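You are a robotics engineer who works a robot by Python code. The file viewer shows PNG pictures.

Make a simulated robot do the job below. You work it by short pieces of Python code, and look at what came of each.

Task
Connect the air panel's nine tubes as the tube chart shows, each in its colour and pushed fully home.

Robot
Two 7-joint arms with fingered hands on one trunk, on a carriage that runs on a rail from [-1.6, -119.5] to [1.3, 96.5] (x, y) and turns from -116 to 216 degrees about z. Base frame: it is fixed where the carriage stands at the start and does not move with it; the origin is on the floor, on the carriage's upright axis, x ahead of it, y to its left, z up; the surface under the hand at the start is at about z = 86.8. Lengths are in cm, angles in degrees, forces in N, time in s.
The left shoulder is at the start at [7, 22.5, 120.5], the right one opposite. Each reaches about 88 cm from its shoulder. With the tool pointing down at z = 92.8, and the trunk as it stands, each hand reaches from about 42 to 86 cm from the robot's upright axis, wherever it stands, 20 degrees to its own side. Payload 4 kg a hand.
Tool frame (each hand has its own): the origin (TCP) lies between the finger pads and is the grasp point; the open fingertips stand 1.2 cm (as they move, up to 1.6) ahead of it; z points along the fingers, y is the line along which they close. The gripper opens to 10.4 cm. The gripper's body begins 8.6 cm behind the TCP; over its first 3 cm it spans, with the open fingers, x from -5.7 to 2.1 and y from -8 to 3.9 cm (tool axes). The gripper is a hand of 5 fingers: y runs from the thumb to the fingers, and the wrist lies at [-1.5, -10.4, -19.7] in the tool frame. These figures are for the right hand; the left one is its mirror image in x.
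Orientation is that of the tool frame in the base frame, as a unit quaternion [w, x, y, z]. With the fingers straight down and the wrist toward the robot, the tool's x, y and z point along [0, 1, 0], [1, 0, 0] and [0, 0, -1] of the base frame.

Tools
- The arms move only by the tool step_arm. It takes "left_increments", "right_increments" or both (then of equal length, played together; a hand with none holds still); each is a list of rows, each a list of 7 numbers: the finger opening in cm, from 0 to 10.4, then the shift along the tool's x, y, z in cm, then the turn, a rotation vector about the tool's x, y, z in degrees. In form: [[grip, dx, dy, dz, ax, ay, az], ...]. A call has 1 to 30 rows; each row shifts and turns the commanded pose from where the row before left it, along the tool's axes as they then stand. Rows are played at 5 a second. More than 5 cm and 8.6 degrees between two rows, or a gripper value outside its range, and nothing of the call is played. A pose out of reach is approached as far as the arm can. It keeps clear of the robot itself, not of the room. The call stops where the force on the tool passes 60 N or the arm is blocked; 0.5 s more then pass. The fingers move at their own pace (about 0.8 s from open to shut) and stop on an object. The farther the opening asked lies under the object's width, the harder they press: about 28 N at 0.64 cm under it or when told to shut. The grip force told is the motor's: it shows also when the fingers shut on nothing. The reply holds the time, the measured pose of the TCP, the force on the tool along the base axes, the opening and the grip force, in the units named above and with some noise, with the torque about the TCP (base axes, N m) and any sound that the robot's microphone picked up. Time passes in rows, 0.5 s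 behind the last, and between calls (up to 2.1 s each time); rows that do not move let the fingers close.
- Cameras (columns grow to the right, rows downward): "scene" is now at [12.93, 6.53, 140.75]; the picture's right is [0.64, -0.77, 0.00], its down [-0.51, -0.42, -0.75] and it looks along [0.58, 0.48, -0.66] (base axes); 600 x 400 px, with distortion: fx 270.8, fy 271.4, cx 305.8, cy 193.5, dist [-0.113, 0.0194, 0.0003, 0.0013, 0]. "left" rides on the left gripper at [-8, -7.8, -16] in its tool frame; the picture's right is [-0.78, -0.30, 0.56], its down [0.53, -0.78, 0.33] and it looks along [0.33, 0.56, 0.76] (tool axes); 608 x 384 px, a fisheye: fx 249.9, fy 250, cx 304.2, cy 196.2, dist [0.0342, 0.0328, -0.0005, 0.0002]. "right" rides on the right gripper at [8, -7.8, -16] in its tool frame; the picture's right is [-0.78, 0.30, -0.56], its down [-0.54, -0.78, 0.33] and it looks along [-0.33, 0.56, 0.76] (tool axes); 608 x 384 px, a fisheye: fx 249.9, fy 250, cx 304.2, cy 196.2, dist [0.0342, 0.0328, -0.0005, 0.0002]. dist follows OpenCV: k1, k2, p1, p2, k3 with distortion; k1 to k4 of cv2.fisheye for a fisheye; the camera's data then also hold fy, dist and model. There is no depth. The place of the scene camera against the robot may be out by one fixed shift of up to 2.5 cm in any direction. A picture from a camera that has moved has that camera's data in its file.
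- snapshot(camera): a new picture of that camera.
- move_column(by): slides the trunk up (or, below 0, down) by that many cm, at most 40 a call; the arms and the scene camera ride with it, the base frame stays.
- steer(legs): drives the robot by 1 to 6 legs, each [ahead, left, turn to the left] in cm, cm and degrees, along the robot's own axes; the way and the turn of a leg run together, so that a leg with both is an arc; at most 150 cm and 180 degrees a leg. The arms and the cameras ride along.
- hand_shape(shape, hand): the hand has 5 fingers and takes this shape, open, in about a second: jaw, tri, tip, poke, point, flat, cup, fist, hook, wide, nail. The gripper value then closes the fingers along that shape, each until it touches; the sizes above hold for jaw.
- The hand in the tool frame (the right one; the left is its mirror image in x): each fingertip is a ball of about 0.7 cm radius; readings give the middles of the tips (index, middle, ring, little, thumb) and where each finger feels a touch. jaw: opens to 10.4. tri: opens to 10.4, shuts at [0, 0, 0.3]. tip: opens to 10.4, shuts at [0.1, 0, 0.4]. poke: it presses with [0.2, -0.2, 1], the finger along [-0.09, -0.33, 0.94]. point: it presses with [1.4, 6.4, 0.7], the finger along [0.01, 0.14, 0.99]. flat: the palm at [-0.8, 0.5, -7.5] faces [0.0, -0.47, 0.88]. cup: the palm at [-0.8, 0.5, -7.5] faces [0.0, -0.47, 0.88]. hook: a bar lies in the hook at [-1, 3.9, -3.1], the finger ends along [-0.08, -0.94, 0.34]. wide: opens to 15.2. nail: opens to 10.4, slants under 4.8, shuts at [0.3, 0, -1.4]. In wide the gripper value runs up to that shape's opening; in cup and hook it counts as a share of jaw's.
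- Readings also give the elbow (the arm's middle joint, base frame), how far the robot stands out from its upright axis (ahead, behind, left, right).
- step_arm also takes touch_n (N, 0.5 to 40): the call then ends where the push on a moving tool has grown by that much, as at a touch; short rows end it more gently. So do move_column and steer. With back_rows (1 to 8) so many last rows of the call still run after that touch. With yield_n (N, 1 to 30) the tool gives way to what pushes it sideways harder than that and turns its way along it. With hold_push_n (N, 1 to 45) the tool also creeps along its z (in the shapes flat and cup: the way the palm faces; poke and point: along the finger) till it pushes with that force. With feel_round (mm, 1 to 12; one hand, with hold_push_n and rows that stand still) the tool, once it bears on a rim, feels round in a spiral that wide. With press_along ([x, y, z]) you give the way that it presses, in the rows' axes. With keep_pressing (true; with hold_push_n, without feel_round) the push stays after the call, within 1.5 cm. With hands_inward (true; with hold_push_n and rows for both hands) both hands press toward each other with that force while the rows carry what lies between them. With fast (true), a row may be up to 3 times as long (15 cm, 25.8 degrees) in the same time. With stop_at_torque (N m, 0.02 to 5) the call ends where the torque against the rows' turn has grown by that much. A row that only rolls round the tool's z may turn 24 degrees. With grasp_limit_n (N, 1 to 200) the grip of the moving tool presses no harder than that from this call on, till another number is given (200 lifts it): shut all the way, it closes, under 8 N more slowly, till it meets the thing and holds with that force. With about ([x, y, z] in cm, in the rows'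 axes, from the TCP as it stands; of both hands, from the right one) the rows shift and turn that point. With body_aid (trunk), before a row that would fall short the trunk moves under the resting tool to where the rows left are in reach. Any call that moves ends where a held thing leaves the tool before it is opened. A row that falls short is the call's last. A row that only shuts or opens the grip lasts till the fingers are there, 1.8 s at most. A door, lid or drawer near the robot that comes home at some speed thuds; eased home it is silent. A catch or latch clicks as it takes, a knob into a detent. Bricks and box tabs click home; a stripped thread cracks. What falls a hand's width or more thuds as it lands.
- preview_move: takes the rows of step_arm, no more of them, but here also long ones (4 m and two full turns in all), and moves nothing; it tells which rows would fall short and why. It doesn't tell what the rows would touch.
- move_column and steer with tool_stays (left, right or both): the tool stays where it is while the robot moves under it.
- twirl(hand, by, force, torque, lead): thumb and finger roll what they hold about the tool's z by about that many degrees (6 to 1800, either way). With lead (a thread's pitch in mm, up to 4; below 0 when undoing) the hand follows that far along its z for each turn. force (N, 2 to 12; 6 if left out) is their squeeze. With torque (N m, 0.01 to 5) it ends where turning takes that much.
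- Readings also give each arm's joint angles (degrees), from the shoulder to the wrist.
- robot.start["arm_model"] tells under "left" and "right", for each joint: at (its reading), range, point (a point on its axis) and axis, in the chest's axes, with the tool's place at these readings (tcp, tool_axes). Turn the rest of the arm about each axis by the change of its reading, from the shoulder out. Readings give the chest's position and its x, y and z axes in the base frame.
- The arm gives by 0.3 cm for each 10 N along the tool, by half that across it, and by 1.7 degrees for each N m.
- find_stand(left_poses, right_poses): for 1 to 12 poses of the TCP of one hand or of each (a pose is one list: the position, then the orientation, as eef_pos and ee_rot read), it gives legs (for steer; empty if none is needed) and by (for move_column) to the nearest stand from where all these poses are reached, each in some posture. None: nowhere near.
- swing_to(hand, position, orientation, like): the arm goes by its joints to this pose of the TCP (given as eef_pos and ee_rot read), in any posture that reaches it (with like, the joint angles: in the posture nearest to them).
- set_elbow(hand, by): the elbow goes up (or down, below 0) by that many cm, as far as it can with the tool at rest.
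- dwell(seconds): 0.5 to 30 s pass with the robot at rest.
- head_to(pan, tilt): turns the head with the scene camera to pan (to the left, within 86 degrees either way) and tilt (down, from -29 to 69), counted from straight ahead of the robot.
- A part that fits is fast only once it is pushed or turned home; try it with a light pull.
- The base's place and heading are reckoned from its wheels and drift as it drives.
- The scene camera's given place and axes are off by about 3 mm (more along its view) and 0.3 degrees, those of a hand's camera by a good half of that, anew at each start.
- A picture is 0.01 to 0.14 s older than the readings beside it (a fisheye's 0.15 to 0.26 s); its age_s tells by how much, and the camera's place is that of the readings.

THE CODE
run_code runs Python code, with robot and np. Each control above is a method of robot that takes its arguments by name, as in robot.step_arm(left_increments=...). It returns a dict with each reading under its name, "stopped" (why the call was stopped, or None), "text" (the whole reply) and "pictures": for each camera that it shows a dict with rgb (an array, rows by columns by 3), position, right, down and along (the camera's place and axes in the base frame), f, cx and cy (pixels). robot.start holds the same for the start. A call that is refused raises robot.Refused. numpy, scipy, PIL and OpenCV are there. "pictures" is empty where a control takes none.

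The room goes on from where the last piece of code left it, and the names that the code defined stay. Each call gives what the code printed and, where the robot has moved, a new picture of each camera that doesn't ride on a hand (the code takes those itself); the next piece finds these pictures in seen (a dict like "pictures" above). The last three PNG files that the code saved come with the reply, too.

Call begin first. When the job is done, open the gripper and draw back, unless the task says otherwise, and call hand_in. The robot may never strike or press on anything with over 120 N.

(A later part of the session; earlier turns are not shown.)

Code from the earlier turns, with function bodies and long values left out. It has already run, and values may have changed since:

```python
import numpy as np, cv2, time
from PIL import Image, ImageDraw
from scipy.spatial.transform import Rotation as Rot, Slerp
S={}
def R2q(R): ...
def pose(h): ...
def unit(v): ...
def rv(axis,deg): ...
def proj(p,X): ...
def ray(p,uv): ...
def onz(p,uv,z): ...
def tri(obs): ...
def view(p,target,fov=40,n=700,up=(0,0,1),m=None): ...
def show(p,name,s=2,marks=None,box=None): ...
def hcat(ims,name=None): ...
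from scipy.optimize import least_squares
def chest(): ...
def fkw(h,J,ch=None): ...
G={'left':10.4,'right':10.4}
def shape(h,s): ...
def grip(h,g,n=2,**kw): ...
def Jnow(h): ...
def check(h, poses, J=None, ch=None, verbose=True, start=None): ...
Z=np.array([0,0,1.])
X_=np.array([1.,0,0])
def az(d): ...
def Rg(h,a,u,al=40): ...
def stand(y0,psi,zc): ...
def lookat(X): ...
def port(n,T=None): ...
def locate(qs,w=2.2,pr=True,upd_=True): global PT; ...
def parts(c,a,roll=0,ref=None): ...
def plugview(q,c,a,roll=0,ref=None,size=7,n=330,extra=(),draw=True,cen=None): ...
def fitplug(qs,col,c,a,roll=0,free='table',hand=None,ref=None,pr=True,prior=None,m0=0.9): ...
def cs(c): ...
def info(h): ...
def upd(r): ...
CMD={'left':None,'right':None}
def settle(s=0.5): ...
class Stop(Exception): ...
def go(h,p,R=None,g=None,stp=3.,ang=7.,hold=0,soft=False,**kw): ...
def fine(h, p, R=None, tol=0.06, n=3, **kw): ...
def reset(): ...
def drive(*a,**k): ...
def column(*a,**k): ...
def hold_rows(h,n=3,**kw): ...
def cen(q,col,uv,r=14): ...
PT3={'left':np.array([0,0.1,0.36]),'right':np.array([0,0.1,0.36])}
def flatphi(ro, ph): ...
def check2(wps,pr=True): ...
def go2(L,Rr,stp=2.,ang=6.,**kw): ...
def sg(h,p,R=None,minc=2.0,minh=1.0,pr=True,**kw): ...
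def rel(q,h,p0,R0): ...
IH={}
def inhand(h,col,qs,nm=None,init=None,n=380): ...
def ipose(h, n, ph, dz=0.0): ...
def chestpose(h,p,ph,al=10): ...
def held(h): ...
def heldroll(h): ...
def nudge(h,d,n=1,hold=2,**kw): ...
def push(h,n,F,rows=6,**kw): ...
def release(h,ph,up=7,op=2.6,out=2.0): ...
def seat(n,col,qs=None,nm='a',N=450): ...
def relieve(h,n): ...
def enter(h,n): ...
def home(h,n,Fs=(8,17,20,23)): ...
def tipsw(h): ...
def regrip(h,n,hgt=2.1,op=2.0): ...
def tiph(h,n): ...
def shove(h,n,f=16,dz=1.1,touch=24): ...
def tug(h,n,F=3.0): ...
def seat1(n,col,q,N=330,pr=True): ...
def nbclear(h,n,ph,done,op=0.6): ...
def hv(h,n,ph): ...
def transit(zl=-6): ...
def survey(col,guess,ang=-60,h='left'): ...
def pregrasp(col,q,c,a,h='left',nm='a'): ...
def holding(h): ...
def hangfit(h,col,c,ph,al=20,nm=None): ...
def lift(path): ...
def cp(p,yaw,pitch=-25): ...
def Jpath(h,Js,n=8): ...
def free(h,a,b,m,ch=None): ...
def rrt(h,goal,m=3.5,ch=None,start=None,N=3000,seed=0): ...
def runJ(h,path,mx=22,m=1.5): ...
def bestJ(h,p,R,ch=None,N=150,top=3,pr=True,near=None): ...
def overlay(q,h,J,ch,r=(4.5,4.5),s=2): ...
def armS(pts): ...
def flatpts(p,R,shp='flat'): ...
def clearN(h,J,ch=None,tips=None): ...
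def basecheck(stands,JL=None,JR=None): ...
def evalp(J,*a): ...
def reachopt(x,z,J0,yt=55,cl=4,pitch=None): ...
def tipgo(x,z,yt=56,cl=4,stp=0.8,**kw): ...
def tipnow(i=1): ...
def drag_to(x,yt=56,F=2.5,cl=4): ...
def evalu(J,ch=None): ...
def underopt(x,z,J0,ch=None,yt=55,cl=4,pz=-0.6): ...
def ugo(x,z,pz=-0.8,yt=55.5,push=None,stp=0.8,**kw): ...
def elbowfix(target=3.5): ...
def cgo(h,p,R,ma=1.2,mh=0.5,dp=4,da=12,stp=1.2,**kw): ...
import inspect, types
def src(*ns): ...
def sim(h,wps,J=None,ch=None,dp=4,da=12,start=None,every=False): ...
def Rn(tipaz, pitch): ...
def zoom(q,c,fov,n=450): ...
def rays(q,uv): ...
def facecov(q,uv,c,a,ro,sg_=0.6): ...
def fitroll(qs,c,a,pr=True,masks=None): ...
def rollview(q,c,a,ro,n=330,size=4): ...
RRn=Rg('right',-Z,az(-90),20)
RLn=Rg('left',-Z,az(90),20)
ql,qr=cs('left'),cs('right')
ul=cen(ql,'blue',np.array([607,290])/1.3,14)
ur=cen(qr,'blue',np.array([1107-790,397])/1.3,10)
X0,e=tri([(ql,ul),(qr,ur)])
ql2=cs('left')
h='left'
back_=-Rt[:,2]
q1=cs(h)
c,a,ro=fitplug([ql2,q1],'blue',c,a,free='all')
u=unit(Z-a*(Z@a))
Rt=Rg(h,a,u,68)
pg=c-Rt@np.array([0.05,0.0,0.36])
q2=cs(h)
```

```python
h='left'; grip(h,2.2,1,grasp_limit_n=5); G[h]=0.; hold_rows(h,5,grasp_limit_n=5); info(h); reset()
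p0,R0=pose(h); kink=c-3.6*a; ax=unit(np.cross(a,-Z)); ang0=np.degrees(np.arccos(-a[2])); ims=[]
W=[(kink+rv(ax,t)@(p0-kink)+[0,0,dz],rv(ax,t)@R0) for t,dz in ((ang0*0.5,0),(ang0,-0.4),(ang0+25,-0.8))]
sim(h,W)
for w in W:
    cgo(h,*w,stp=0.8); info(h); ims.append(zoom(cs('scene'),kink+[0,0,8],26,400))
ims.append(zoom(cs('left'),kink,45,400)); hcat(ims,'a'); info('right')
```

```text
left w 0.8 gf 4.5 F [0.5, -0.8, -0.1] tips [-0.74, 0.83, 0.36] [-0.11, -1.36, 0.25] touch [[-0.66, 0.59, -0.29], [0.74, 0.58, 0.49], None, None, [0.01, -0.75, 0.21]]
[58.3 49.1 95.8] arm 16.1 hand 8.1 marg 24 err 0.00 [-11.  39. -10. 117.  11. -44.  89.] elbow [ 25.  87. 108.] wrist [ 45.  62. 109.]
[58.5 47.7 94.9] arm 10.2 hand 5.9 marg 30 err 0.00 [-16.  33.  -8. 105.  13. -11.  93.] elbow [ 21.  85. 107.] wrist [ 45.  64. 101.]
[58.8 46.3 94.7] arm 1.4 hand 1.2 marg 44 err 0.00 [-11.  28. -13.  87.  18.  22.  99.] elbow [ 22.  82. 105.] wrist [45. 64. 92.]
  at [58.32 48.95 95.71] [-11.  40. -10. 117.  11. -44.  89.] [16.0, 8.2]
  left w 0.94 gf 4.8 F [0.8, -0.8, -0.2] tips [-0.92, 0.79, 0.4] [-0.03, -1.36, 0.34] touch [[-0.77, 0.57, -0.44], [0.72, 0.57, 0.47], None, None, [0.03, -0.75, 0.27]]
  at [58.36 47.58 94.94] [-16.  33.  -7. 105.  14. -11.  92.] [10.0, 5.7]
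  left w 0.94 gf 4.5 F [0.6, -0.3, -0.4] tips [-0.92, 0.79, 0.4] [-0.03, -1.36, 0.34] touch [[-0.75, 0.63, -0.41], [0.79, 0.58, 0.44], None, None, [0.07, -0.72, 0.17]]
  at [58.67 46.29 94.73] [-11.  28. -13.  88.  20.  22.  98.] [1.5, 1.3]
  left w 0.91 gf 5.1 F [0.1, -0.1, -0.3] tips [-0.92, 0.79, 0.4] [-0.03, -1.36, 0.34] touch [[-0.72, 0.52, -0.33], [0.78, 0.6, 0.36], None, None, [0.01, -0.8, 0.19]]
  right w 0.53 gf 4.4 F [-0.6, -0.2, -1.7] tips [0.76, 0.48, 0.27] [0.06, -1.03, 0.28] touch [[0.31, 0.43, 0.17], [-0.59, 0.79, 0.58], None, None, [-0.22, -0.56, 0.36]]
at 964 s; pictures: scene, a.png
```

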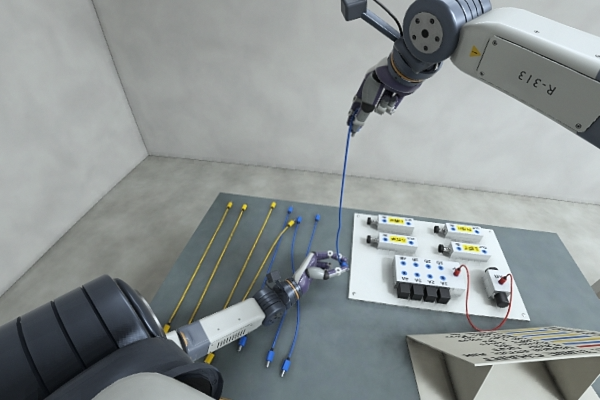

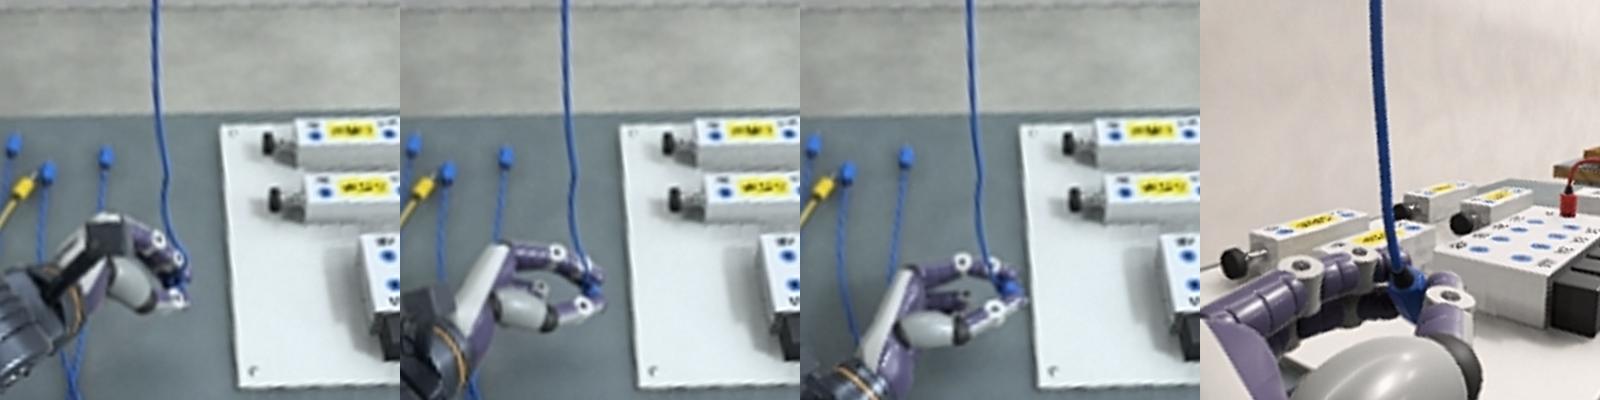

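```python
h='left'; cgo(h,W[1][0]+[0,0,0.5],W[1][1],stp=0.8); grip(h,4.0,3); reset()
p,R=pose(h); go(h,p+[0,6,2],R,stp=1.2)
c=kink-3.6*Z
sg(h,c+[0,12,-1],RLn,pr=False); settle(1); ql=cs('left'); qr=cs('right')
ul=cen(ql,'blue',proj(ql,c),25); d=ray(ql,ul); c1=onz(ql,ul,c[2]); 
sg(h,c1+[0,6,2],RLn,pr=False); settle(); ql2=cs('left')
X0,e=tri([(ql,ul),(ql2,cen(ql2,'blue',proj(ql2,c1),25))]); print(X0,e)
c,a,ro=fitplug([ql,ql2],'blue',X0,-Z,free='all'); ro=fitroll([ql,ql2],c,a); print(ro,flatphi(ro,90))
hcat([rollview(q,c,a,ro,size=6) for q in (ql,ql2)],'a')
```

```text
at [58.5  47.65 95.47] [-16.  33.  -7. 106.  16. -12.  91.] [10.6, 6.3]
[57.74 50.38 96.3 ] [0.8, 0.74]
plug [58.03 50.12 95.91] a [-0.02  0.31 -0.95] az 93.4 el -71.8 roll -3 rms 0.181 dil [-0.4  -0.35]
   view 0 n 384 best 51.0 contrast 1.73
   view 1 n 239 best 0.0 contrast 3.90
0.0 90.0
at 976 s; pictures: scene, a.png
```

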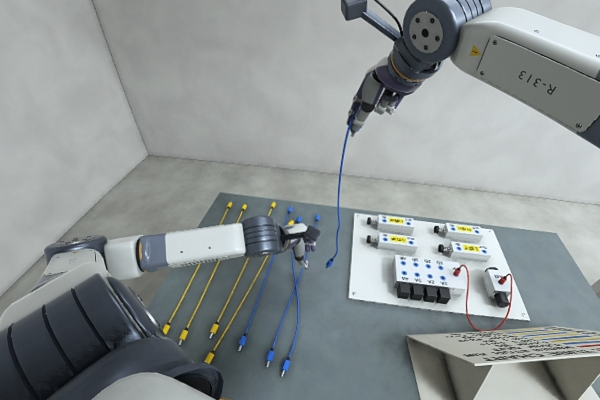

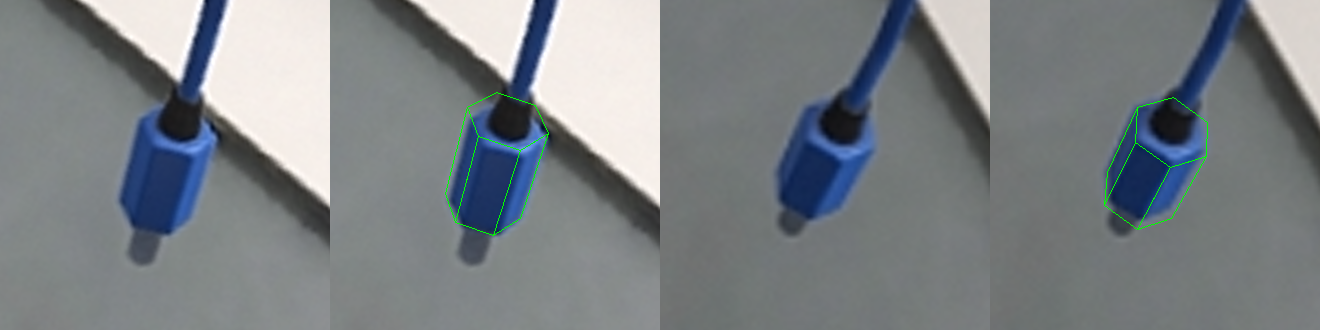

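```python
h='left'; ph=120
R2=Rg(h,a,az(ph),26); pgr=c-0.35*a-R2@PT3[h]; check(h,[(pgr+8*az(ph)-2*Z,R2),(pgr,R2)])
R3=Rg(h,a,az(60),26); check(h,[(c-0.35*a-R3@PT3[h],R3)])
sg(h,pgr+9*az(ph)-2.5*Z,R2,pr=False); settle(); qa=cs(h); sg(h,pgr+3.5*az(ph),R2,pr=False,stp=1.2); settle(); qb=cs(h)
c,a,ro=fitplug([qa,qb],'blue',c,a,free='all'); ro=fitroll([qa,qb],c,a); print(ro,flatphi(ro,90))
hcat([rollview(q,c,a,ro,size=6) for q in (qa,qb)],'a')
```

```text
[53.9 56.9 94.6] err 0.0 marg 17 arm 15.9 table hand 7.2 table [  0.  41. -30. 125. -11. -98.  98.]
   [57.9 50.  96.6] err 0.0 marg 12 arm 13.9 table hand 8.2 table [  14.   32.  -34.  116.  -12. -103.   92.]
   [58.  50.1 96.6] err 0.0 marg 27 arm 24.8 table hand 9.0 table [ 24.  57. -37. 109.  50. -64.  41.]
plug [58.39 50.02 95.19] a [ 0.01  0.34 -0.94] az 89.1 el -70.1 roll 11 rms 0.187 dil [0.03 0.04]
   view 0 n 330 best 21.0 contrast 2.85
   view 1 n 175 best 27.0 contrast 1.70
21.0 69.0
at 980 s; pictures: scene, a.png
```

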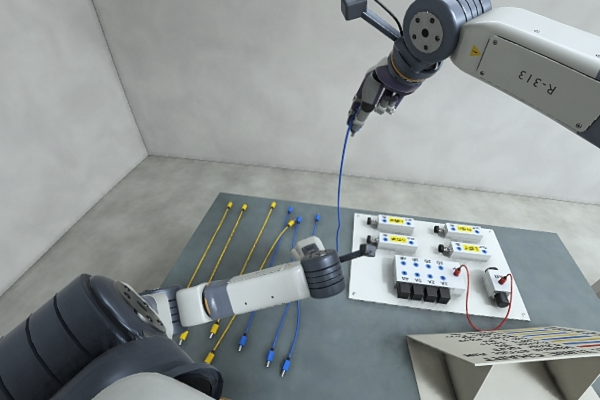

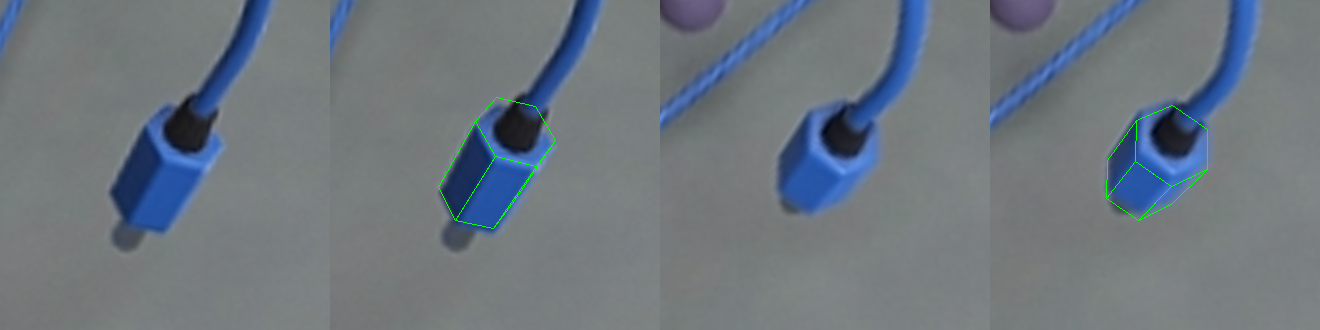

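```python
h='left'; ph=98
R2=Rg(h,a,az(ph),26); pgr=c-0.35*a-R2@PT3[h]
sg(h,pgr+13*az(ph)-3.5*Z,R2,pr=False); settle(); qc=cs(h); sg(h,pgr+3*az(ph),R2,pr=False,stp=1.2); settle(); qd=cs(h)
c,a,ro=fitplug([qa,qc,qd],'blue',c,a,free='all'); ro=fitroll([qc,qd],c,a); print(ro,flatphi(ro,90))
hcat([rollview(q,c,a,ro,size=6) for q in (qc,qd)],'a')
```

```text
plug [58.39 49.97 95.21] a [-0.05  0.35 -0.94] az 98.9 el -69.4 roll 18 rms 0.149 dil [-0.12 -0.36  0.04]
   view 0 n 544 best 33.0 contrast 5.37
   view 1 n 220 best 30.0 contrast 3.67
33.0 117.0
at 985 s; pictures: scene, a.png
```

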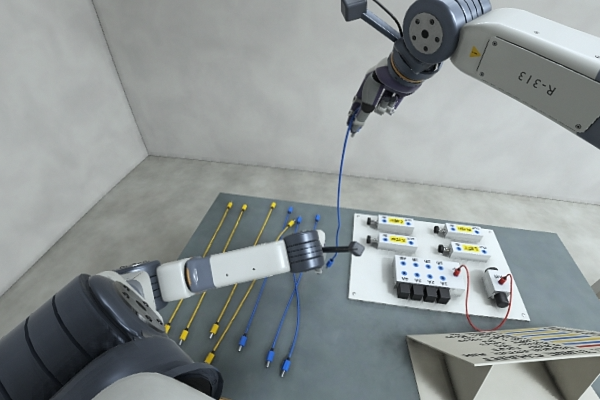

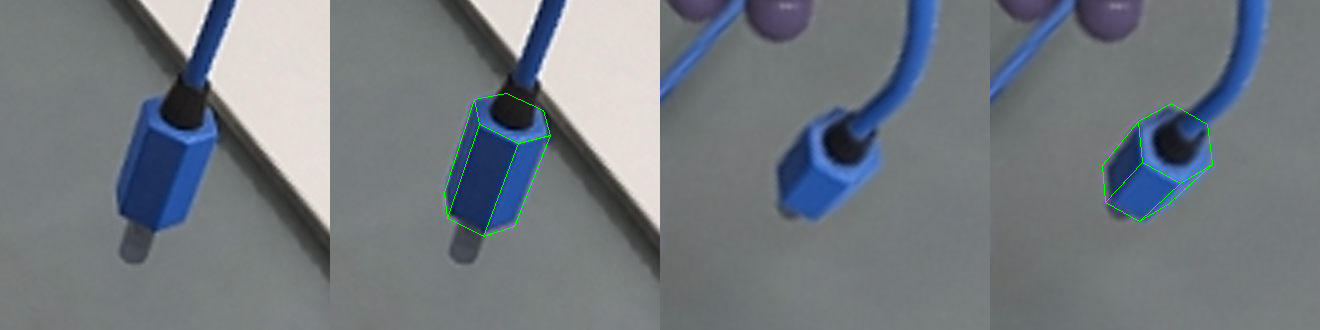

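```python
def flatdirs(c,a,ro):
    B=parts(c,a,ro)['body'][:6]; m=B.mean(0); return [unit((B[i]+B[(i+1)%6])/2-m) for i in range(6)]
def azof(v): return float(np.degrees(np.arctan2(v[1],v[0])))
def bestu(c,a,ro,ph):
    F=flatdirs(c,a,ro); F.sort(key=lambda v:-v@az(ph)); return F
def grabB(h,col,c,a,ro,u,al=20,f=7,back=0.35,nm='b'):
    R2=Rg(h,a,u,al); pgr=c-back*a-R2@PT3[h]
    sg(h,pgr+3.0*u,R2,stp=1.5); go(h,pgr,R2,stp=0.7,hold=2); fine(h,pgr,R2,n=1); qq=[cs(h)]
    grip(h,2.4,1,grasp_limit_n=f)
    G[h]=0.0; hold_rows(h,5,grasp_limit_n=f); info(h); qq.append(cs(h))
    hcat([plugview(q,c,a,ro,n=400,size=6) for q in qq],nm); return R2
F=bestu(c,a,ro,90); print([round(azof(v)) for v in F[:2]])
Rl=grabB('left','blue',c,a,ro,F[0],al=24,nm='a')
```

```text
[64, 127]
  left at [59.6 52.4 96.7] arm clr 23.2 table marg 35 [ 20.  54. -30. 109.  44. -72.  43.]
  left w 0.51 gf 6.9 F [0.2, 0.1, 0.3] tips [-0.91, 1.02, 0.34] [-0.01, -1.24, 0.3] touch [[-0.89, 0.54, 0.33], [0.41, 0.42, 0.75], None, None, [-0.18, -0.7, 0.4]]
at 992 s; pictures: scene, a.png
```

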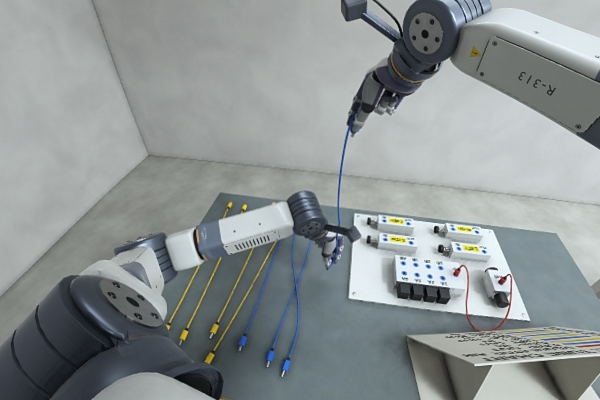

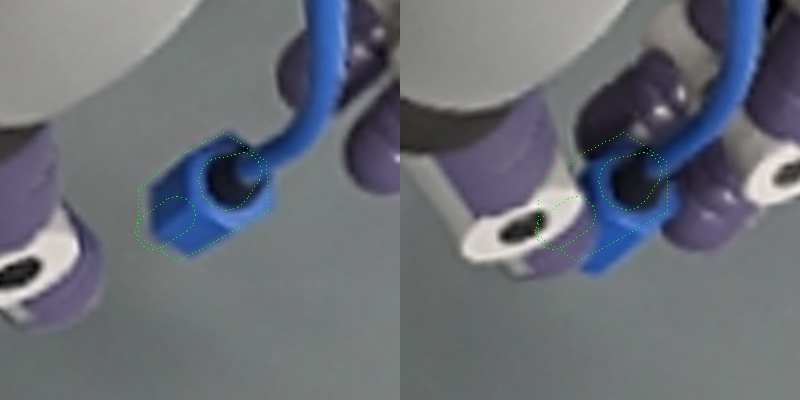

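```python
def mv2(pl,Rl,pr,Rr,**kw):
    L_=(np.array(pl,float),Rl); R_2=(np.array(pr,float),Rr); assert check2([(L_,R_2)],pr=False); go2(L_,R_2,**kw)
def measure(col,first=True):
    V={'left':[],'right':[]}
    for pl,pr in (([58,62,112],[58,46,112]),([60,62,106],[56,47,114]),([56,61,114],[60,46,106])):
        mv2(pl,RLn,pr,RRn,stp=1.8); settle(); ql,qr=cs('left'),cs('right')
        V['left'].append(qr); V['right'].append(ql)
        if len(V['left'])==1: V['left'].insert(0,ql); V['right'].insert(0,qr)
    return V
mv2([58,58,102],RLn,[59,47,126],RRn,stp=1.5)
V=measure('blue'); info('left'); info('right')
r1=inhand('left','blue',V['left'],nm='a'); r2=inhand('right','blue',V['right'],nm='b'); print(IH)
```

```text
left w 0.5 gf 6.8 F [-0.1, -0.5, -0.5] tips [-0.91, 1.02, 0.34] [-0.03, -1.23, 0.38] touch [[-0.82, 0.46, 0.31], [0.36, 0.32, 0.75], None, None, [-0.19, -0.66, 0.47]]
  right w 0.52 gf 5.1 F [0.9, -0.2, -1.2] tips [0.76, 0.48, 0.27] [0.06, -1.03, 0.28] touch [[0.24, 0.48, 0.34], [-0.58, 0.75, 0.39], None, None, [-0.2, -0.39, 0.29]]
left in hand c [-0.17 -0.02  0.81] a [ 0.31 -0.1   0.95] alpha 18.0 side -5.5 roll 20 tip [ 0.6  -0.26  3.18]
right in hand c [-0.73  0.91 -0.09] a [-0.8   0.43  0.42] alpha 62.0 side 25.4 roll 63 tip [-2.72  1.98  0.97]
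{'left': (array([-0.17, -0.02,  0.81]), array([ 0.31, -0.1 ,  0.95]), np.float64(20.032993678223278)), 'right': (array([-0.73,  0.91, -0.09]), array([-0.8 ,  0.43,  0.42]), np.float64(62.833522863318606))}
at 1001 s; pictures: scene, a.png, b.png
```

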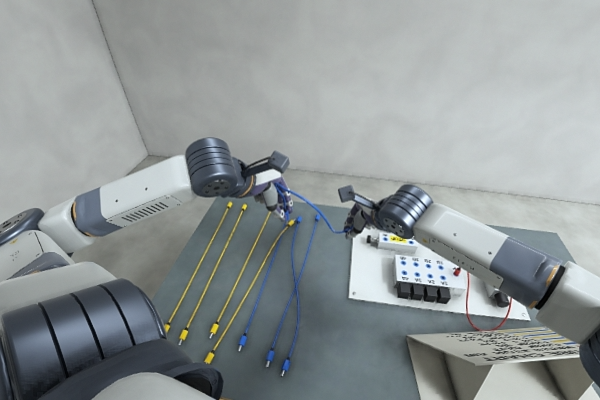

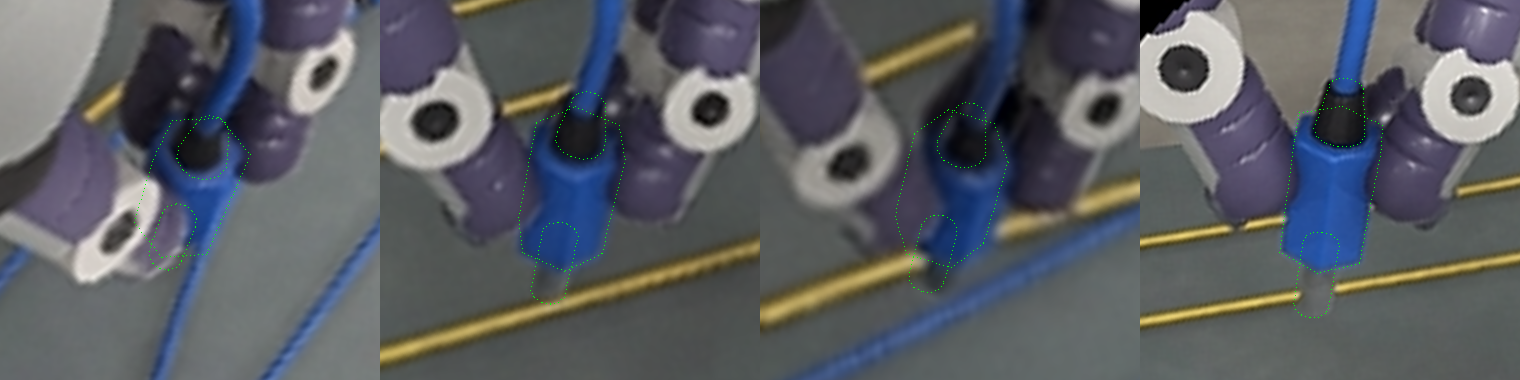

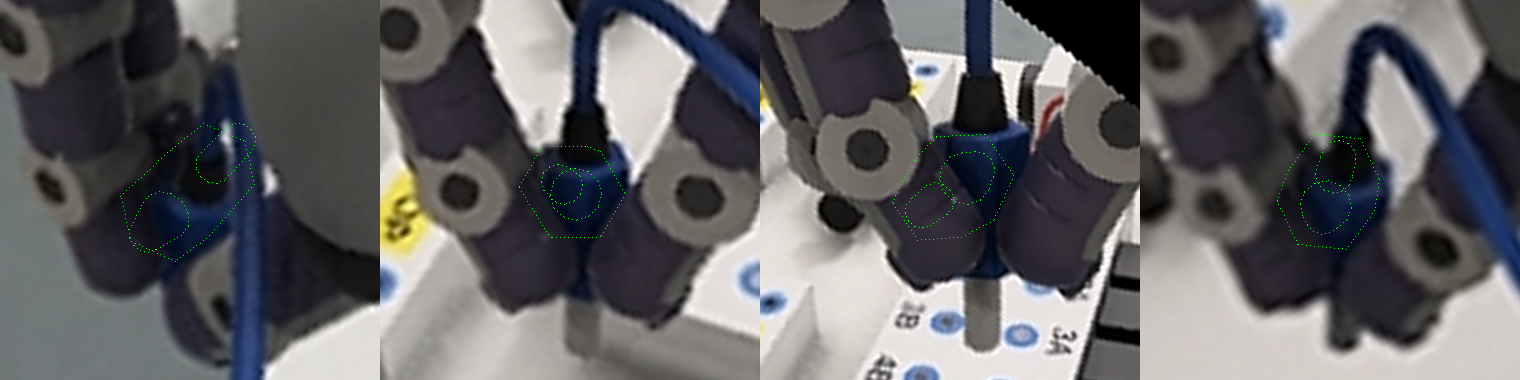

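```python
h='right'; p0,R0=pose(h); Q=[rel(q,h,p0,R0) for q in V[h]]; c0=p0+R0@np.array([-0.2,0.1,0.5])
VV=[view(q,c0,np.degrees(7/np.linalg.norm(c0-q['position'])),450) for q in Q]
def gridim(v,s=50):
    im=show(v,None,1); d=ImageDraw.Draw(im)
    for k in range(0,im.width,s): d.line([(k,0),(k,6)],fill=(255,0,0)); d.text((k+2,6),str(k),fill=(255,0,0)); d.line([(0,k),(6,k)],fill=(255,0,0)); d.text((8,k),str(k),fill=(255,0,0))
    return im
hcat([gridim(v) for v in VV],'a')
```

```text
at 1001 s; pictures: a.png
```

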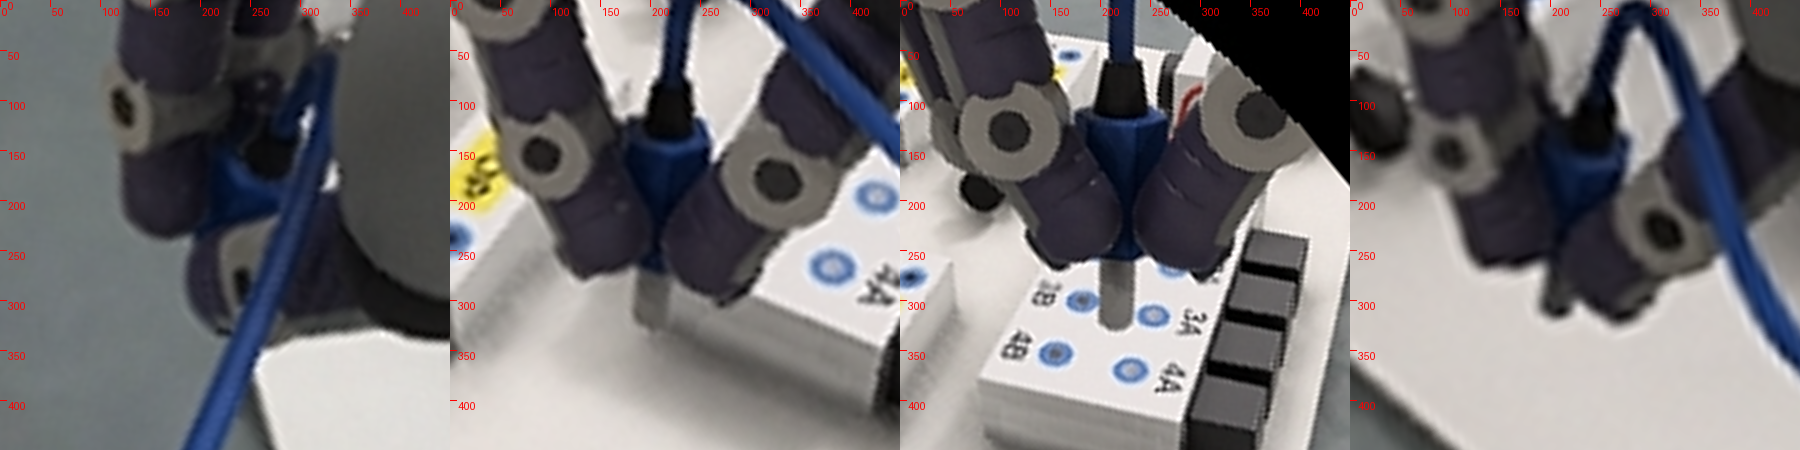

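```python
def manual(h,VV,pts,c0,a0=None):
    a0=-Z if a0 is None else a0; e1=unit(np.cross(a0,X_)); e2=np.cross(a0,e1)
    def un(x): return c0+x[:3],unit(a0+x[3]*e1+x[4]*e2)
    def f(x):
        c,a=un(x); return np.concatenate([proj(VV[i],c+t*a)-np.array(uv) for i,t,uv in pts])
    s=least_squares(f,np.zeros(5),loss='soft_l1',f_scale=4); c,a=un(s.x); print('  res',np.round(s.fun).tolist()); return c,a
pts=[(0,-1.9,(282,128)),(1,-1.9,(223,82)),(2,-1.9,(222,60)),(3,-1.9,(252,92)),(1,2.5,(200,322)),(2,2.5,(215,322)),(3,2.5,(205,308)),(0,-1.1,(268,158)),(1,-1.1,(219,128)),(2,-1.1,(221,112)),(3,-1.1,(241,137))]
c,a=manual(h,VV,pts,c0); cl,al_=R0.T@(c-p0),R0.T@a; print(cl,al_,cl+2.5*al_)
IH['right']=(cl,al_,0.)
hcat([plugview(q,c,a,0,n=400,size=7) for q in Q],'a')
```

```text
res [-2.0, -2.0, 13.0, -5.0, 1.0, 8.0, -2.0, -0.0, 8.0, -2.0, -1.0, 10.0, -2.0, -1.0, -5.0, -1.0, 11.0, -3.0, -0.0, 8.0, 0.0, -3.0]
[-0.32  0.29 -0.05] [-0.02 -0.05  1.  ] [-0.37  0.15  2.44]
at 1001 s; pictures: a.png
```

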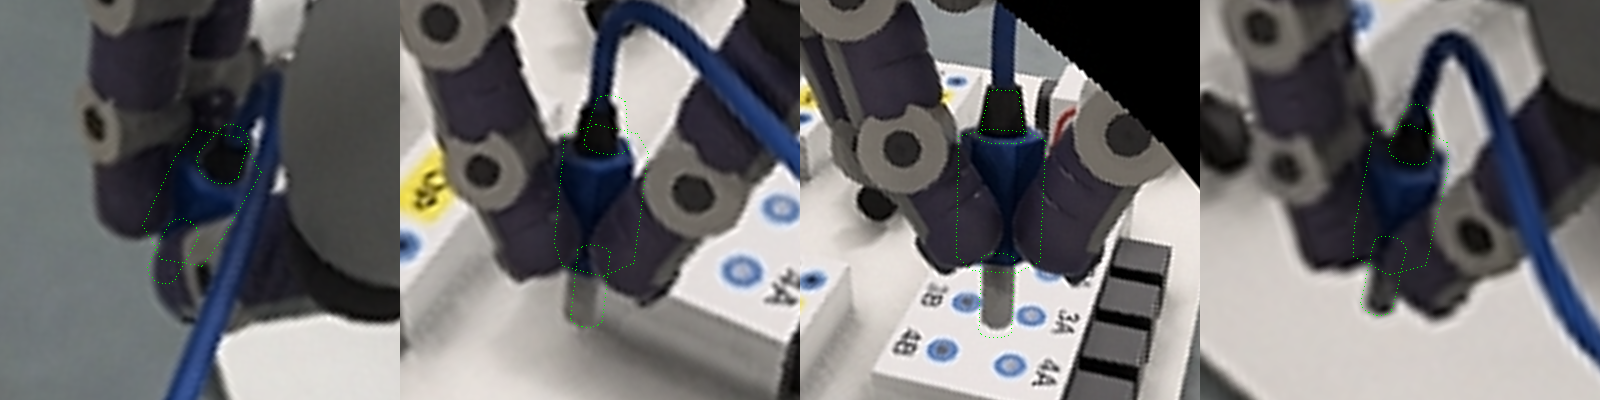

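```python
def carry(zl=-7,zr=-7):
    L_=chestpose('left',[57,11,zl],80,18); R_2=chestpose('right',[57,-11,zr],-70,18); assert check2([(L_,R_2)],pr=False); go2(L_,R_2,stp=2.5)
carry()
print(basecheck([(50,-29,134.5),(18,-14,134.5),(18,-14,128)]))
for ph in (70,80,90):
    check('left',hv('left','GRIPOUT',ph),ch=stand(18,-14,128))
```

```text
(50, -29, 134.5) (18, -14, 134.5) [20.52 27.28 24.51 17.97]
   (18, -14, 134.5) (18, -14, 128) [20.52 24.   22.1  16.56]
16.564271419691828
   [ 81.6  25.8 107.5] err 2.6 marg 1 arm 19.4 chart hand 15.8 grip [-65. 146.  31.  67. 163. -16. -15.]
   [81.6 25.8 91.9] err 25.6 marg 1 arm 19.4 chart hand 0.2 grip [-65. 146.  -7.  74. 118.  24.  58.]
   [ 81.5  25.8 107.5] err 1.9 marg 1 arm 19.4 chart hand 15.8 grip [-65. 146.  34.  70. 123. -15.  30.]
   [81.5 25.8 91.9] err 11.8 marg 1 arm 19.4 chart hand 0.2 grip [-65. 146.  23.  78. 163.  -6. -16.]
   [ 81.5  25.8 107.5] err 1.6 marg 1 arm 19.4 chart hand 15.8 grip [-65. 146.  36.  73.  91. -19.  68.]
   [81.5 25.8 91.9] err 10.5 marg 1 arm 19.4 chart hand 0.2 grip [-65. 146.  21.  86.  20. -13. 143.]
at 1005 s; pictures: scene
```

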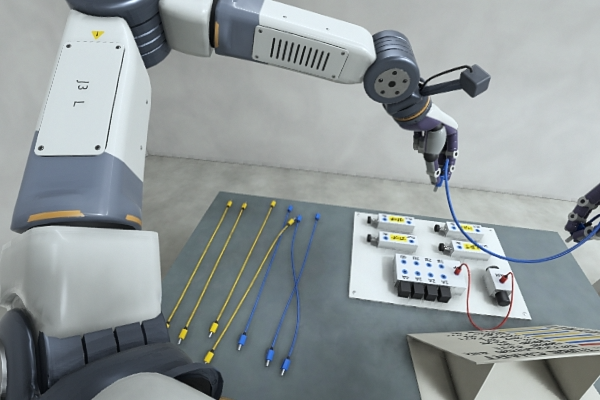

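```python
print(Jnow('left'),Jnow('right'),S['left_elbow']); am=robot.start['arm_model']['left']; print(am['range'])
p,R=pose('left'); bestJ('left',p,R,top=6)
for ph in (80,):
    pp,RR=ipose('left','GRIPOUT',ph,0); bestJ('left',pp,RR,ch=stand(18,-14,128),top=5)
```

```text
[-43.2 140.2  48.8 106.7 102.8 -37.2  57.2] [  99.8   47.8  -82.4  102.7  -90.2   63.9 -136.4] [44.81, 74.85, 152.82]
[[-66.0, 170.0], [-23.0, 147.0], [-147.0, 147.0], [2.0, 144.0], [-164.0, 164.0], [-115.0, 115.0], [-172.0, 172.0]]
    [ 121.   47. -110.  107.   91.  -51.   60.] arm 23.3 hand 27.6 marg 37
    [ 80.  43. -56. 107.  72. -82.  55.] arm 23.9 hand 27.6 marg 33
    [ 90.  47. -69. 107.  77. -74.  57.] arm 24.5 hand 27.6 marg 37
    [ 96.  48. -77. 107.  80. -69.  58.] arm 24.6 hand 27.6 marg 37
    [ 90.  47. -70. 107.  77. -73.  57.] arm 24.5 hand 27.6 marg 37
    [ 126.   45. -116.  107.   94.  -47.   60.] arm 22.7 hand 27.6 marg 31
    [ 53.  28. -39.  53.  53. -47.  16.] arm 11.3 hand 1.8 marg 51
    [ 55.  30. -45.  53.  57. -45.  18.] arm 11.9 hand 1.8 marg 51
    [ 53.  28. -39.  53.  53. -47.  16.] arm 11.3 hand 1.8 marg 51
    [ 51.  25. -30.  53.  48. -50.  13.] arm 10.1 hand 1.8 marg 48
    [ 56.  30. -46.  53.  57. -44.  19.] arm 12.1 hand 1.8 marg 51
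at 1005 s; pictures: none, as the robot has not moved
```

```python
h='left'; pd,Rd=chestpose('left',[52,24,-10],70,25)
def f(x):
    p,R,_=fkw(h,np.array([20,90,x[0]-20,*x[1:]])); return np.r_[p-pd,12*Rot.from_matrix(Rd.T@R).as_rotvec()]
s=least_squares(f,[10,110,60,-50,60],bounds=([-100,10,-150,-105,-160],[100,135,150,105,160])); x=s.x; print(np.round(x),np.round(s.fun,1))
Ja=Jnow(h); Jb=np.array([-35,90,x[0]+35,*x[1:]]); Jc=np.array([95,90,x[0]-95,*x[1:]]); Jd=np.array([96,48,-77,107,80,-69,58.])
pR=pose('right')[0]; c_,C_=chest()
for A,B in ((Ja,Jb),(Jb,Jc),(Jc,Jd)):
    for t in np.linspace(0,1,5):
        J=A+(B-A)*t; p,R,_=fkw(h,J); print(np.round(J),np.round(C_.T@(p-c_)),'z',np.round(R[:,2],1),'dist %.0f'%np.linalg.norm(p-pR),[round(float(v[0]),1) for v in clearN(h,J)])
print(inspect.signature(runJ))
```

```text
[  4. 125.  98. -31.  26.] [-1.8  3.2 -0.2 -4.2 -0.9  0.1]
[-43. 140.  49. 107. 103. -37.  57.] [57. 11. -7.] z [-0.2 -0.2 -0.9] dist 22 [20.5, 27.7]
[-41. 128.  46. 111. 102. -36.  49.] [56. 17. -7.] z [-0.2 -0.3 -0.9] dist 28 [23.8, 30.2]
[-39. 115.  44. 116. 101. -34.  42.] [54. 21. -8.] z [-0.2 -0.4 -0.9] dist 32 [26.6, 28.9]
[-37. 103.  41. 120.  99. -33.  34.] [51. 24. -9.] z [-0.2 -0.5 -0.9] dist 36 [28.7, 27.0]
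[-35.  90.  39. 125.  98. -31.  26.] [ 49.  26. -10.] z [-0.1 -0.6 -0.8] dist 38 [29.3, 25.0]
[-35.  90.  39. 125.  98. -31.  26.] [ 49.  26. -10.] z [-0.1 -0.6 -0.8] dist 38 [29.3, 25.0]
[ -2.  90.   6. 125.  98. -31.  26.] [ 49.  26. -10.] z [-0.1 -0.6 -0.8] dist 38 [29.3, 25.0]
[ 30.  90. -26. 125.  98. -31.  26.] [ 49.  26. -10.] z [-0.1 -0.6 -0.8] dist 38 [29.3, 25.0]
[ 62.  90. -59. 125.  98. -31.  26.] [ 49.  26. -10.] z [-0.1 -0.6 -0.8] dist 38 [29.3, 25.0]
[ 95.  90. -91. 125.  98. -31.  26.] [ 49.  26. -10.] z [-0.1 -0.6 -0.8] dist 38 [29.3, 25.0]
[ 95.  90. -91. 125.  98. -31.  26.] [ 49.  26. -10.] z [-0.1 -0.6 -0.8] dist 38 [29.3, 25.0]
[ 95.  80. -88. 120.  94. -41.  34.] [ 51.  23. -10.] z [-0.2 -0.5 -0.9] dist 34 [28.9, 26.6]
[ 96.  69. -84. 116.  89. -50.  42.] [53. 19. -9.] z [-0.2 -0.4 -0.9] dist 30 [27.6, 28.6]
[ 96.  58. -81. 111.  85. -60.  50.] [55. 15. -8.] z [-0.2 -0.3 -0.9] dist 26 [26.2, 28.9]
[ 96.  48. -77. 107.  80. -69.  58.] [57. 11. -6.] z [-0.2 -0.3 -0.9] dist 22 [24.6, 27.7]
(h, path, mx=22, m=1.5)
at 1005 s; pictures: none, as the robot has not moved
```

```python
sg('right',*chestpose('right',[55,-5,-7],-70,18))
runJ('left',[Ja,Jb,Jc,Jd]); reset(); print(Jnow('left')); info('left'); info('right')
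```

```text
right at [ 46.7  19.1 127. ] arm clr 26.7 chart marg 39 [ 100.   41.  -83.  105.  -96.   64. -126.]
  posture off by 21 [-34.7  90.   38.5 124.8  98.3 -31.1  26.3] [-13.33  90.    17.1  124.78  98.33 -31.01  26.15]
  posture off by 46 [-37.4  89.7  41.  125.1  97.9 -31.1  26.3] [  8.33  90.    -4.57 124.78  98.33 -31.01  26.15]
  posture off by 67 [-37.4  90.1  41.  124.8  98.1 -30.9  26.3] [ 30.    90.   -26.23 124.78  98.33 -31.01  26.15]
  posture off by 89 [-37.4  90.1  41.  124.8  98.1 -30.9  26.3] [ 51.67  90.   -47.9  124.78  98.33 -31.01  26.15]
  posture off by 111 [-37.4  90.1  41.  124.8  98.1 -30.9  26.3] [ 73.33  90.   -69.57 124.78  98.33 -31.01  26.15]
  posture off by 132 [-37.4  90.1  41.  124.8  98.1 -30.9  26.3] [ 95.    90.   -91.23 124.78  98.33 -31.01  26.15]
Traceback (most recent call last):
  File "code169", line 3, in <module>
    runJ('left',[Ja,Jb,Jc,Jd]); reset(); print(Jnow('left')); info('left'); info('right')
    ~~~~^^^^^^^^^^^^^^^^^^^^^^
Refused: it found no way there; nothing moved
at 1028 s; pictures: scene
```

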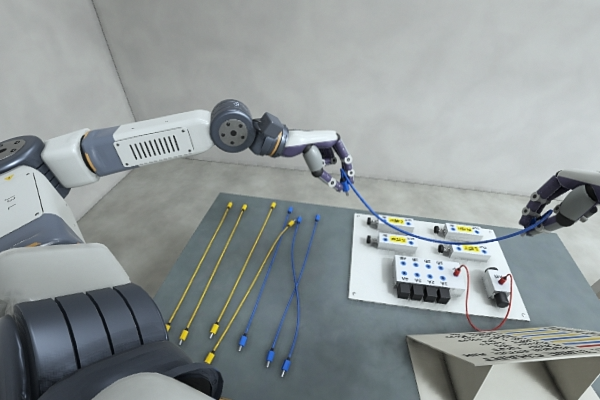

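```python
h='left'; reset(); J0=Jnow(h); print(J0); pR=pose('right')[0]
path=[J0]+[np.array([j1,78,4-j1,125,98,-31,26.]) for j1 in (-35,-15,5,25,45,65,85)]
for J in path:
    p,R,_=fkw(h,J); print(np.round(J),np.round(C_.T@(p-c_)),'z',np.round(R[:,2],1),'dist %.0f'%np.linalg.norm(p-pR),[round(float(v[0]),1) for v in clearN(h,J)])
```

```text
[-37.4  90.1  41.  124.8  98.1 -30.9  26.3]
[-37.  90.  41. 125.  98. -31.  26.] [ 49.  26. -10.] z [-0.1 -0.6 -0.8] dist 31 [29.3, 24.9]
[-35.  78.  39. 125.  98. -31.  26.] [ 48.  29. -10.] z [-0.1 -0.7 -0.7] dist 35 [29.2, 26.4]
[-15.  78.  19. 125.  98. -31.  26.] [ 49.  26. -10.] z [-0.2 -0.7 -0.7] dist 31 [29.1, 25.8]
[  5.  78.  -1. 125.  98. -31.  26.] [ 49.  23. -10.] z [-0.2 -0.7 -0.7] dist 28 [29.0, 25.1]
[ 25.  78. -21. 125.  98. -31.  26.] [ 49.  20. -10.] z [-0.2 -0.7 -0.7] dist 26 [28.4, 24.4]
[ 45.  78. -41. 125.  98. -31.  26.] [49. 18. -9.] z [-0.3 -0.6 -0.7] dist 24 [27.9, 23.7]
[ 65.  78. -61. 125.  98. -31.  26.] [49. 17. -9.] z [-0.3 -0.6 -0.8] dist 23 [27.5, 23.2]
[ 85.  78. -81. 125.  98. -31.  26.] [49. 17. -9.] z [-0.2 -0.5 -0.8] dist 23 [27.2, 22.9]
at 1029 s; pictures: scene
```

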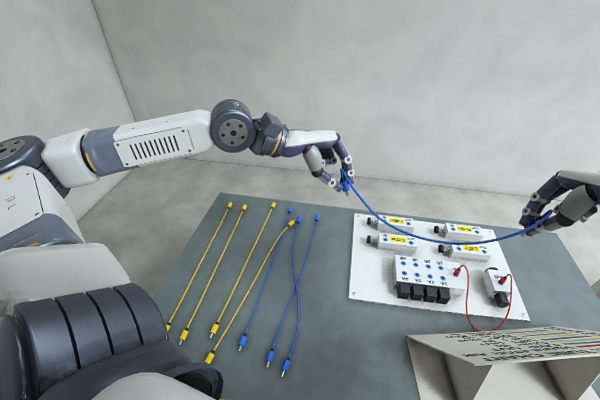

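```python
def runJ2(h,path,tol=14):
    for J in path:
        p,R,_=fkw(h,J); upd(robot.swing_to(hand=h,position=[float(v) for v in p],orientation=[float(v) for v in R2q(R)],like=[float(v) for v in J])); CMD[h]=None
        d=np.abs(Jnow(h)-J).max(); print('  ',np.round(Jnow(h)),'off %.0f'%d)
        if d>tol: raise Stop('posture')
runJ2(h,path[1:]+[np.array([90,62,-80,115,88,-50,42.])]); reset(); info('left'); info('right')
```

```text
[-34.  78.  38. 125.  97. -31.  26.] off 2
   [-13.  78.  18. 125.  97. -32.  26.] off 2
   [  4.  77.   0. 125.  97. -32.  27.] off 1
   [ 25.  78. -20. 125.  98. -32.  26.] off 1
   [ 43.  78. -38. 125.  98. -32.  26.] off 2
   [ 59.  78. -56. 125.  97. -31.  26.] off 6
   [ 78.  78. -73. 125.  97. -33.  26.] off 8
   [ 85.  62. -74. 115.  87. -52.  42.] off 6
  left w 0.48 gf 6.6 F [0.7, -0.1, -0.2] tips [-0.76, 0.91, 0.43] [0.08, -1.2, 0.3] touch [[-0.69, 0.52, 0.41], [0.6, 0.17, 0.6], None, None, [-0.07, -0.58, 0.41]]
  right w 0.52 gf 5.3 F [0.7, -0.9, 0.9] tips [0.76, 0.48, 0.27] [0.06, -1.03, 0.28] touch [[0.33, 0.53, 0.2], [-0.66, 0.83, 0.47], None, None, [-0.21, -0.43, 0.3]]
at 1041 s; pictures: scene
```

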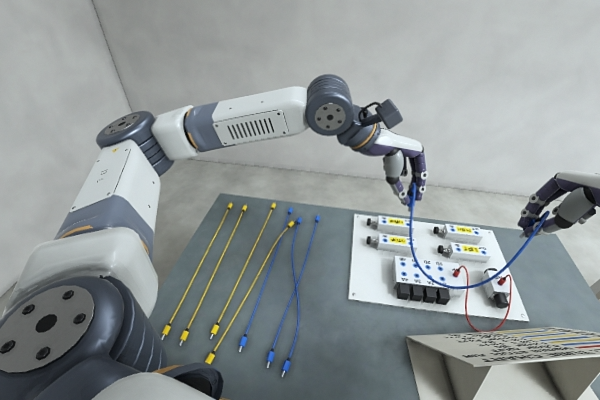

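```python
carry(); print(Jnow('left'),Jnow('right'))
drive(18,-14); column(128); reset(); lookat([72,22,90])
ph=80; pL,RL=ipose('left','GRIPOUT',ph,12); RR_=Rg('right',-Z,az(-85),20)
print(check2([((pL+[-6,0,10],RL),(np.array([70,8,118.]),RR_)),((pL,RL),(np.array([73,9,108.]),RR_)),(ipose('left','GRIPOUT',ph,-1.6),(np.array([73,9,103.]),RR_))]))
```

```text
[ 94.7  47.5 -76.1 107.2  79.  -69.6  58. ] [  97.8   48.   -80.4  103.1  -91.8   64.3 -136. ]
base [  0.4   17.74 -13.7 ] chest [0.26, 17.82, 134.68]
  gap 11.9 dist 19 | l err 0.0 m 40 arm 18.8 hand 23.8 [ 87  49 -78  82  73 -56  44] | r err 0.0 m 31 arm 13.2 hand 19.6 [  94   11  -83   60  -95   58 -141]
  gap 11.8 dist 19 | l err 0.0 m 60 arm 16.4 hand 13.8 [ 79  40 -79  62  76 -44  32] | r err 0.0 m 24 arm 7.6 hand 16.1 [  86    5  -85   49  -97   49 -148]
  gap 11.9 dist 22 | l err 0.0 m 48 arm 13.6 hand 0.2 [ 67  34 -80  50  78 -30  25] | r err 0.0 m 23 arm 5.0 hand 11.1 [  81    4  -86   47  -98   45 -149]
True
at 1049 s; pictures: scene
```

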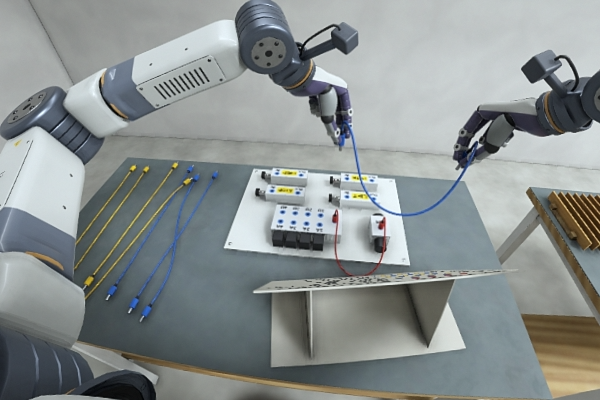

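```python
mv2(pL+[-6,0,10],RL,[70,8,118],RR_,stp=2.5); settle(); qa=[cs('left'),cs('right')]
mv2(pL+[-1,0,4],RL,[73,9,106],RR_,stp=2); settle(); qb=[cs('left'),cs('right')]
mv2(pL,RL,[73,10,110],RR_,stp=2); settle(); qc=[cs('left'),cs('right')]
locate(qa+qb+qc)
old=IH['left']; inhand('left','blue',[qc[0],qa[1],qb[1],qc[1]],nm='a'); print('old tip',old[0]+2.5*old[1])
hcat([show(q,None,1.3) for q in qc],'b')
```

```text
panel [-0.01  0.05  0.02] 59 rms 0.057
left in hand c [-0.27  0.1   0.67] a [ 0.21 -0.01  0.98] alpha 12.3 side -0.7 roll 29 tip [0.27 0.07 3.11]
old tip [ 0.6  -0.26  3.18]
at 1058 s; pictures: scene, a.png, b.png
```

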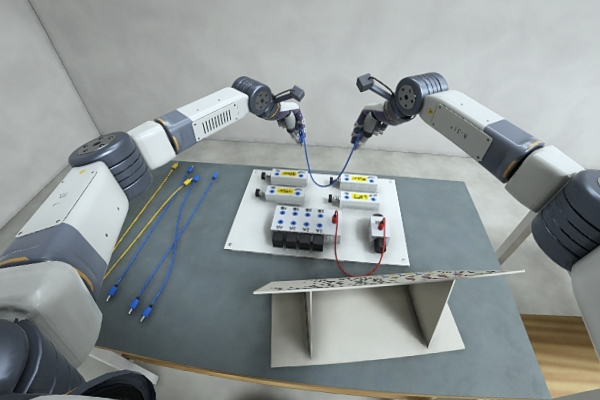

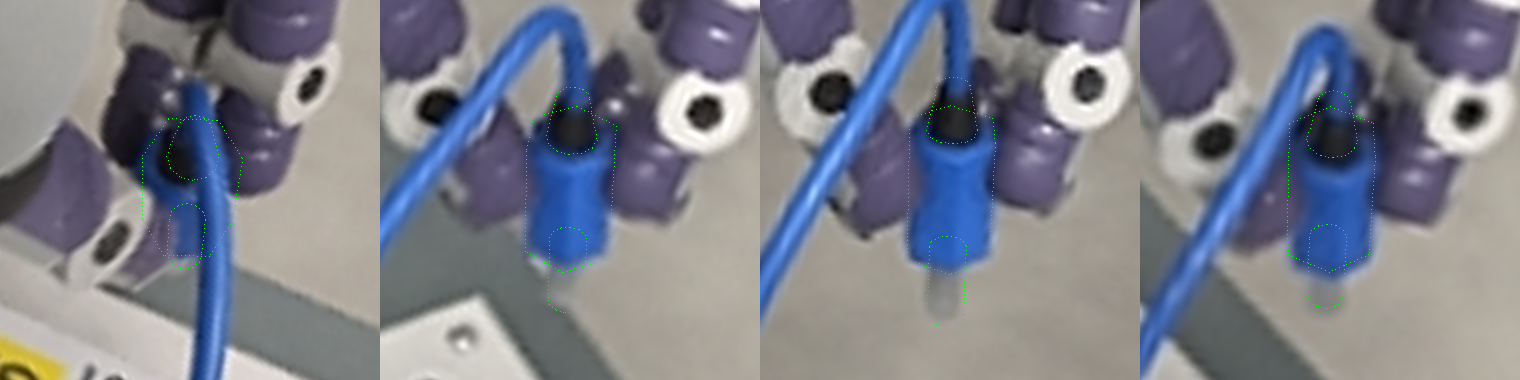

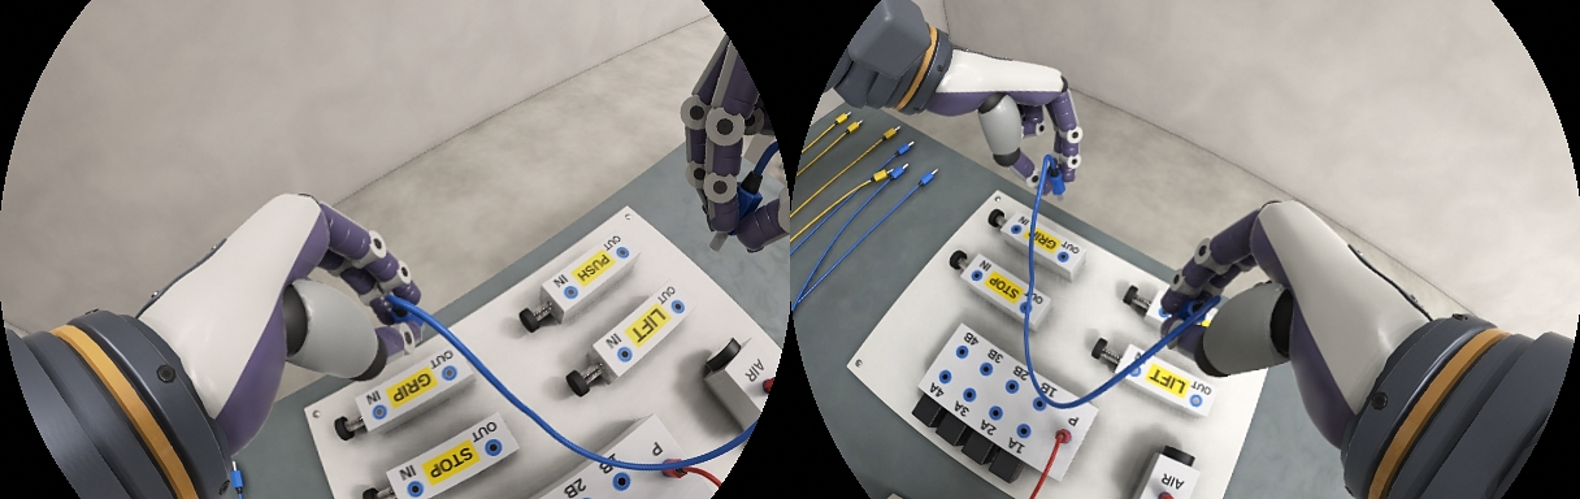

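```python
h='left'; n='GRIPOUT'; ph=80
mv2(*ipose(h,n,ph,4),[73,9,104],RR_,stp=1.5)
pL,RL=ipose(h,n,ph,0.6); go(h,pL,RL,stp=0.8,hold=2); fine(h,pL,RL)
def hover_view(h,n,nm='a',size=7,N=520):
    c,a=held(h); ims=[]
    for k in (('right','left') if h=='left' else ('left','right')):
        q=cs(k); ims.append(plugview(q,c,a,heldroll(h),n=N,size=size,extra=[port(n)],cen=port(n)+[0,0,1.8]))
    return hcat(ims,nm)
hover_view(h,n); info(h)
```

```text
left w 0.4 gf 6.9 F [0.4, -0.3, -0.6] tips [-0.79, 0.96, 0.46] [-0.04, -1.17, 0.26] touch [[-0.67, 0.5, 0.4], [0.53, 0.34, 0.51], None, None, [-0.1, -0.71, 0.39]]
at 1064 s; pictures: scene, a.png
```

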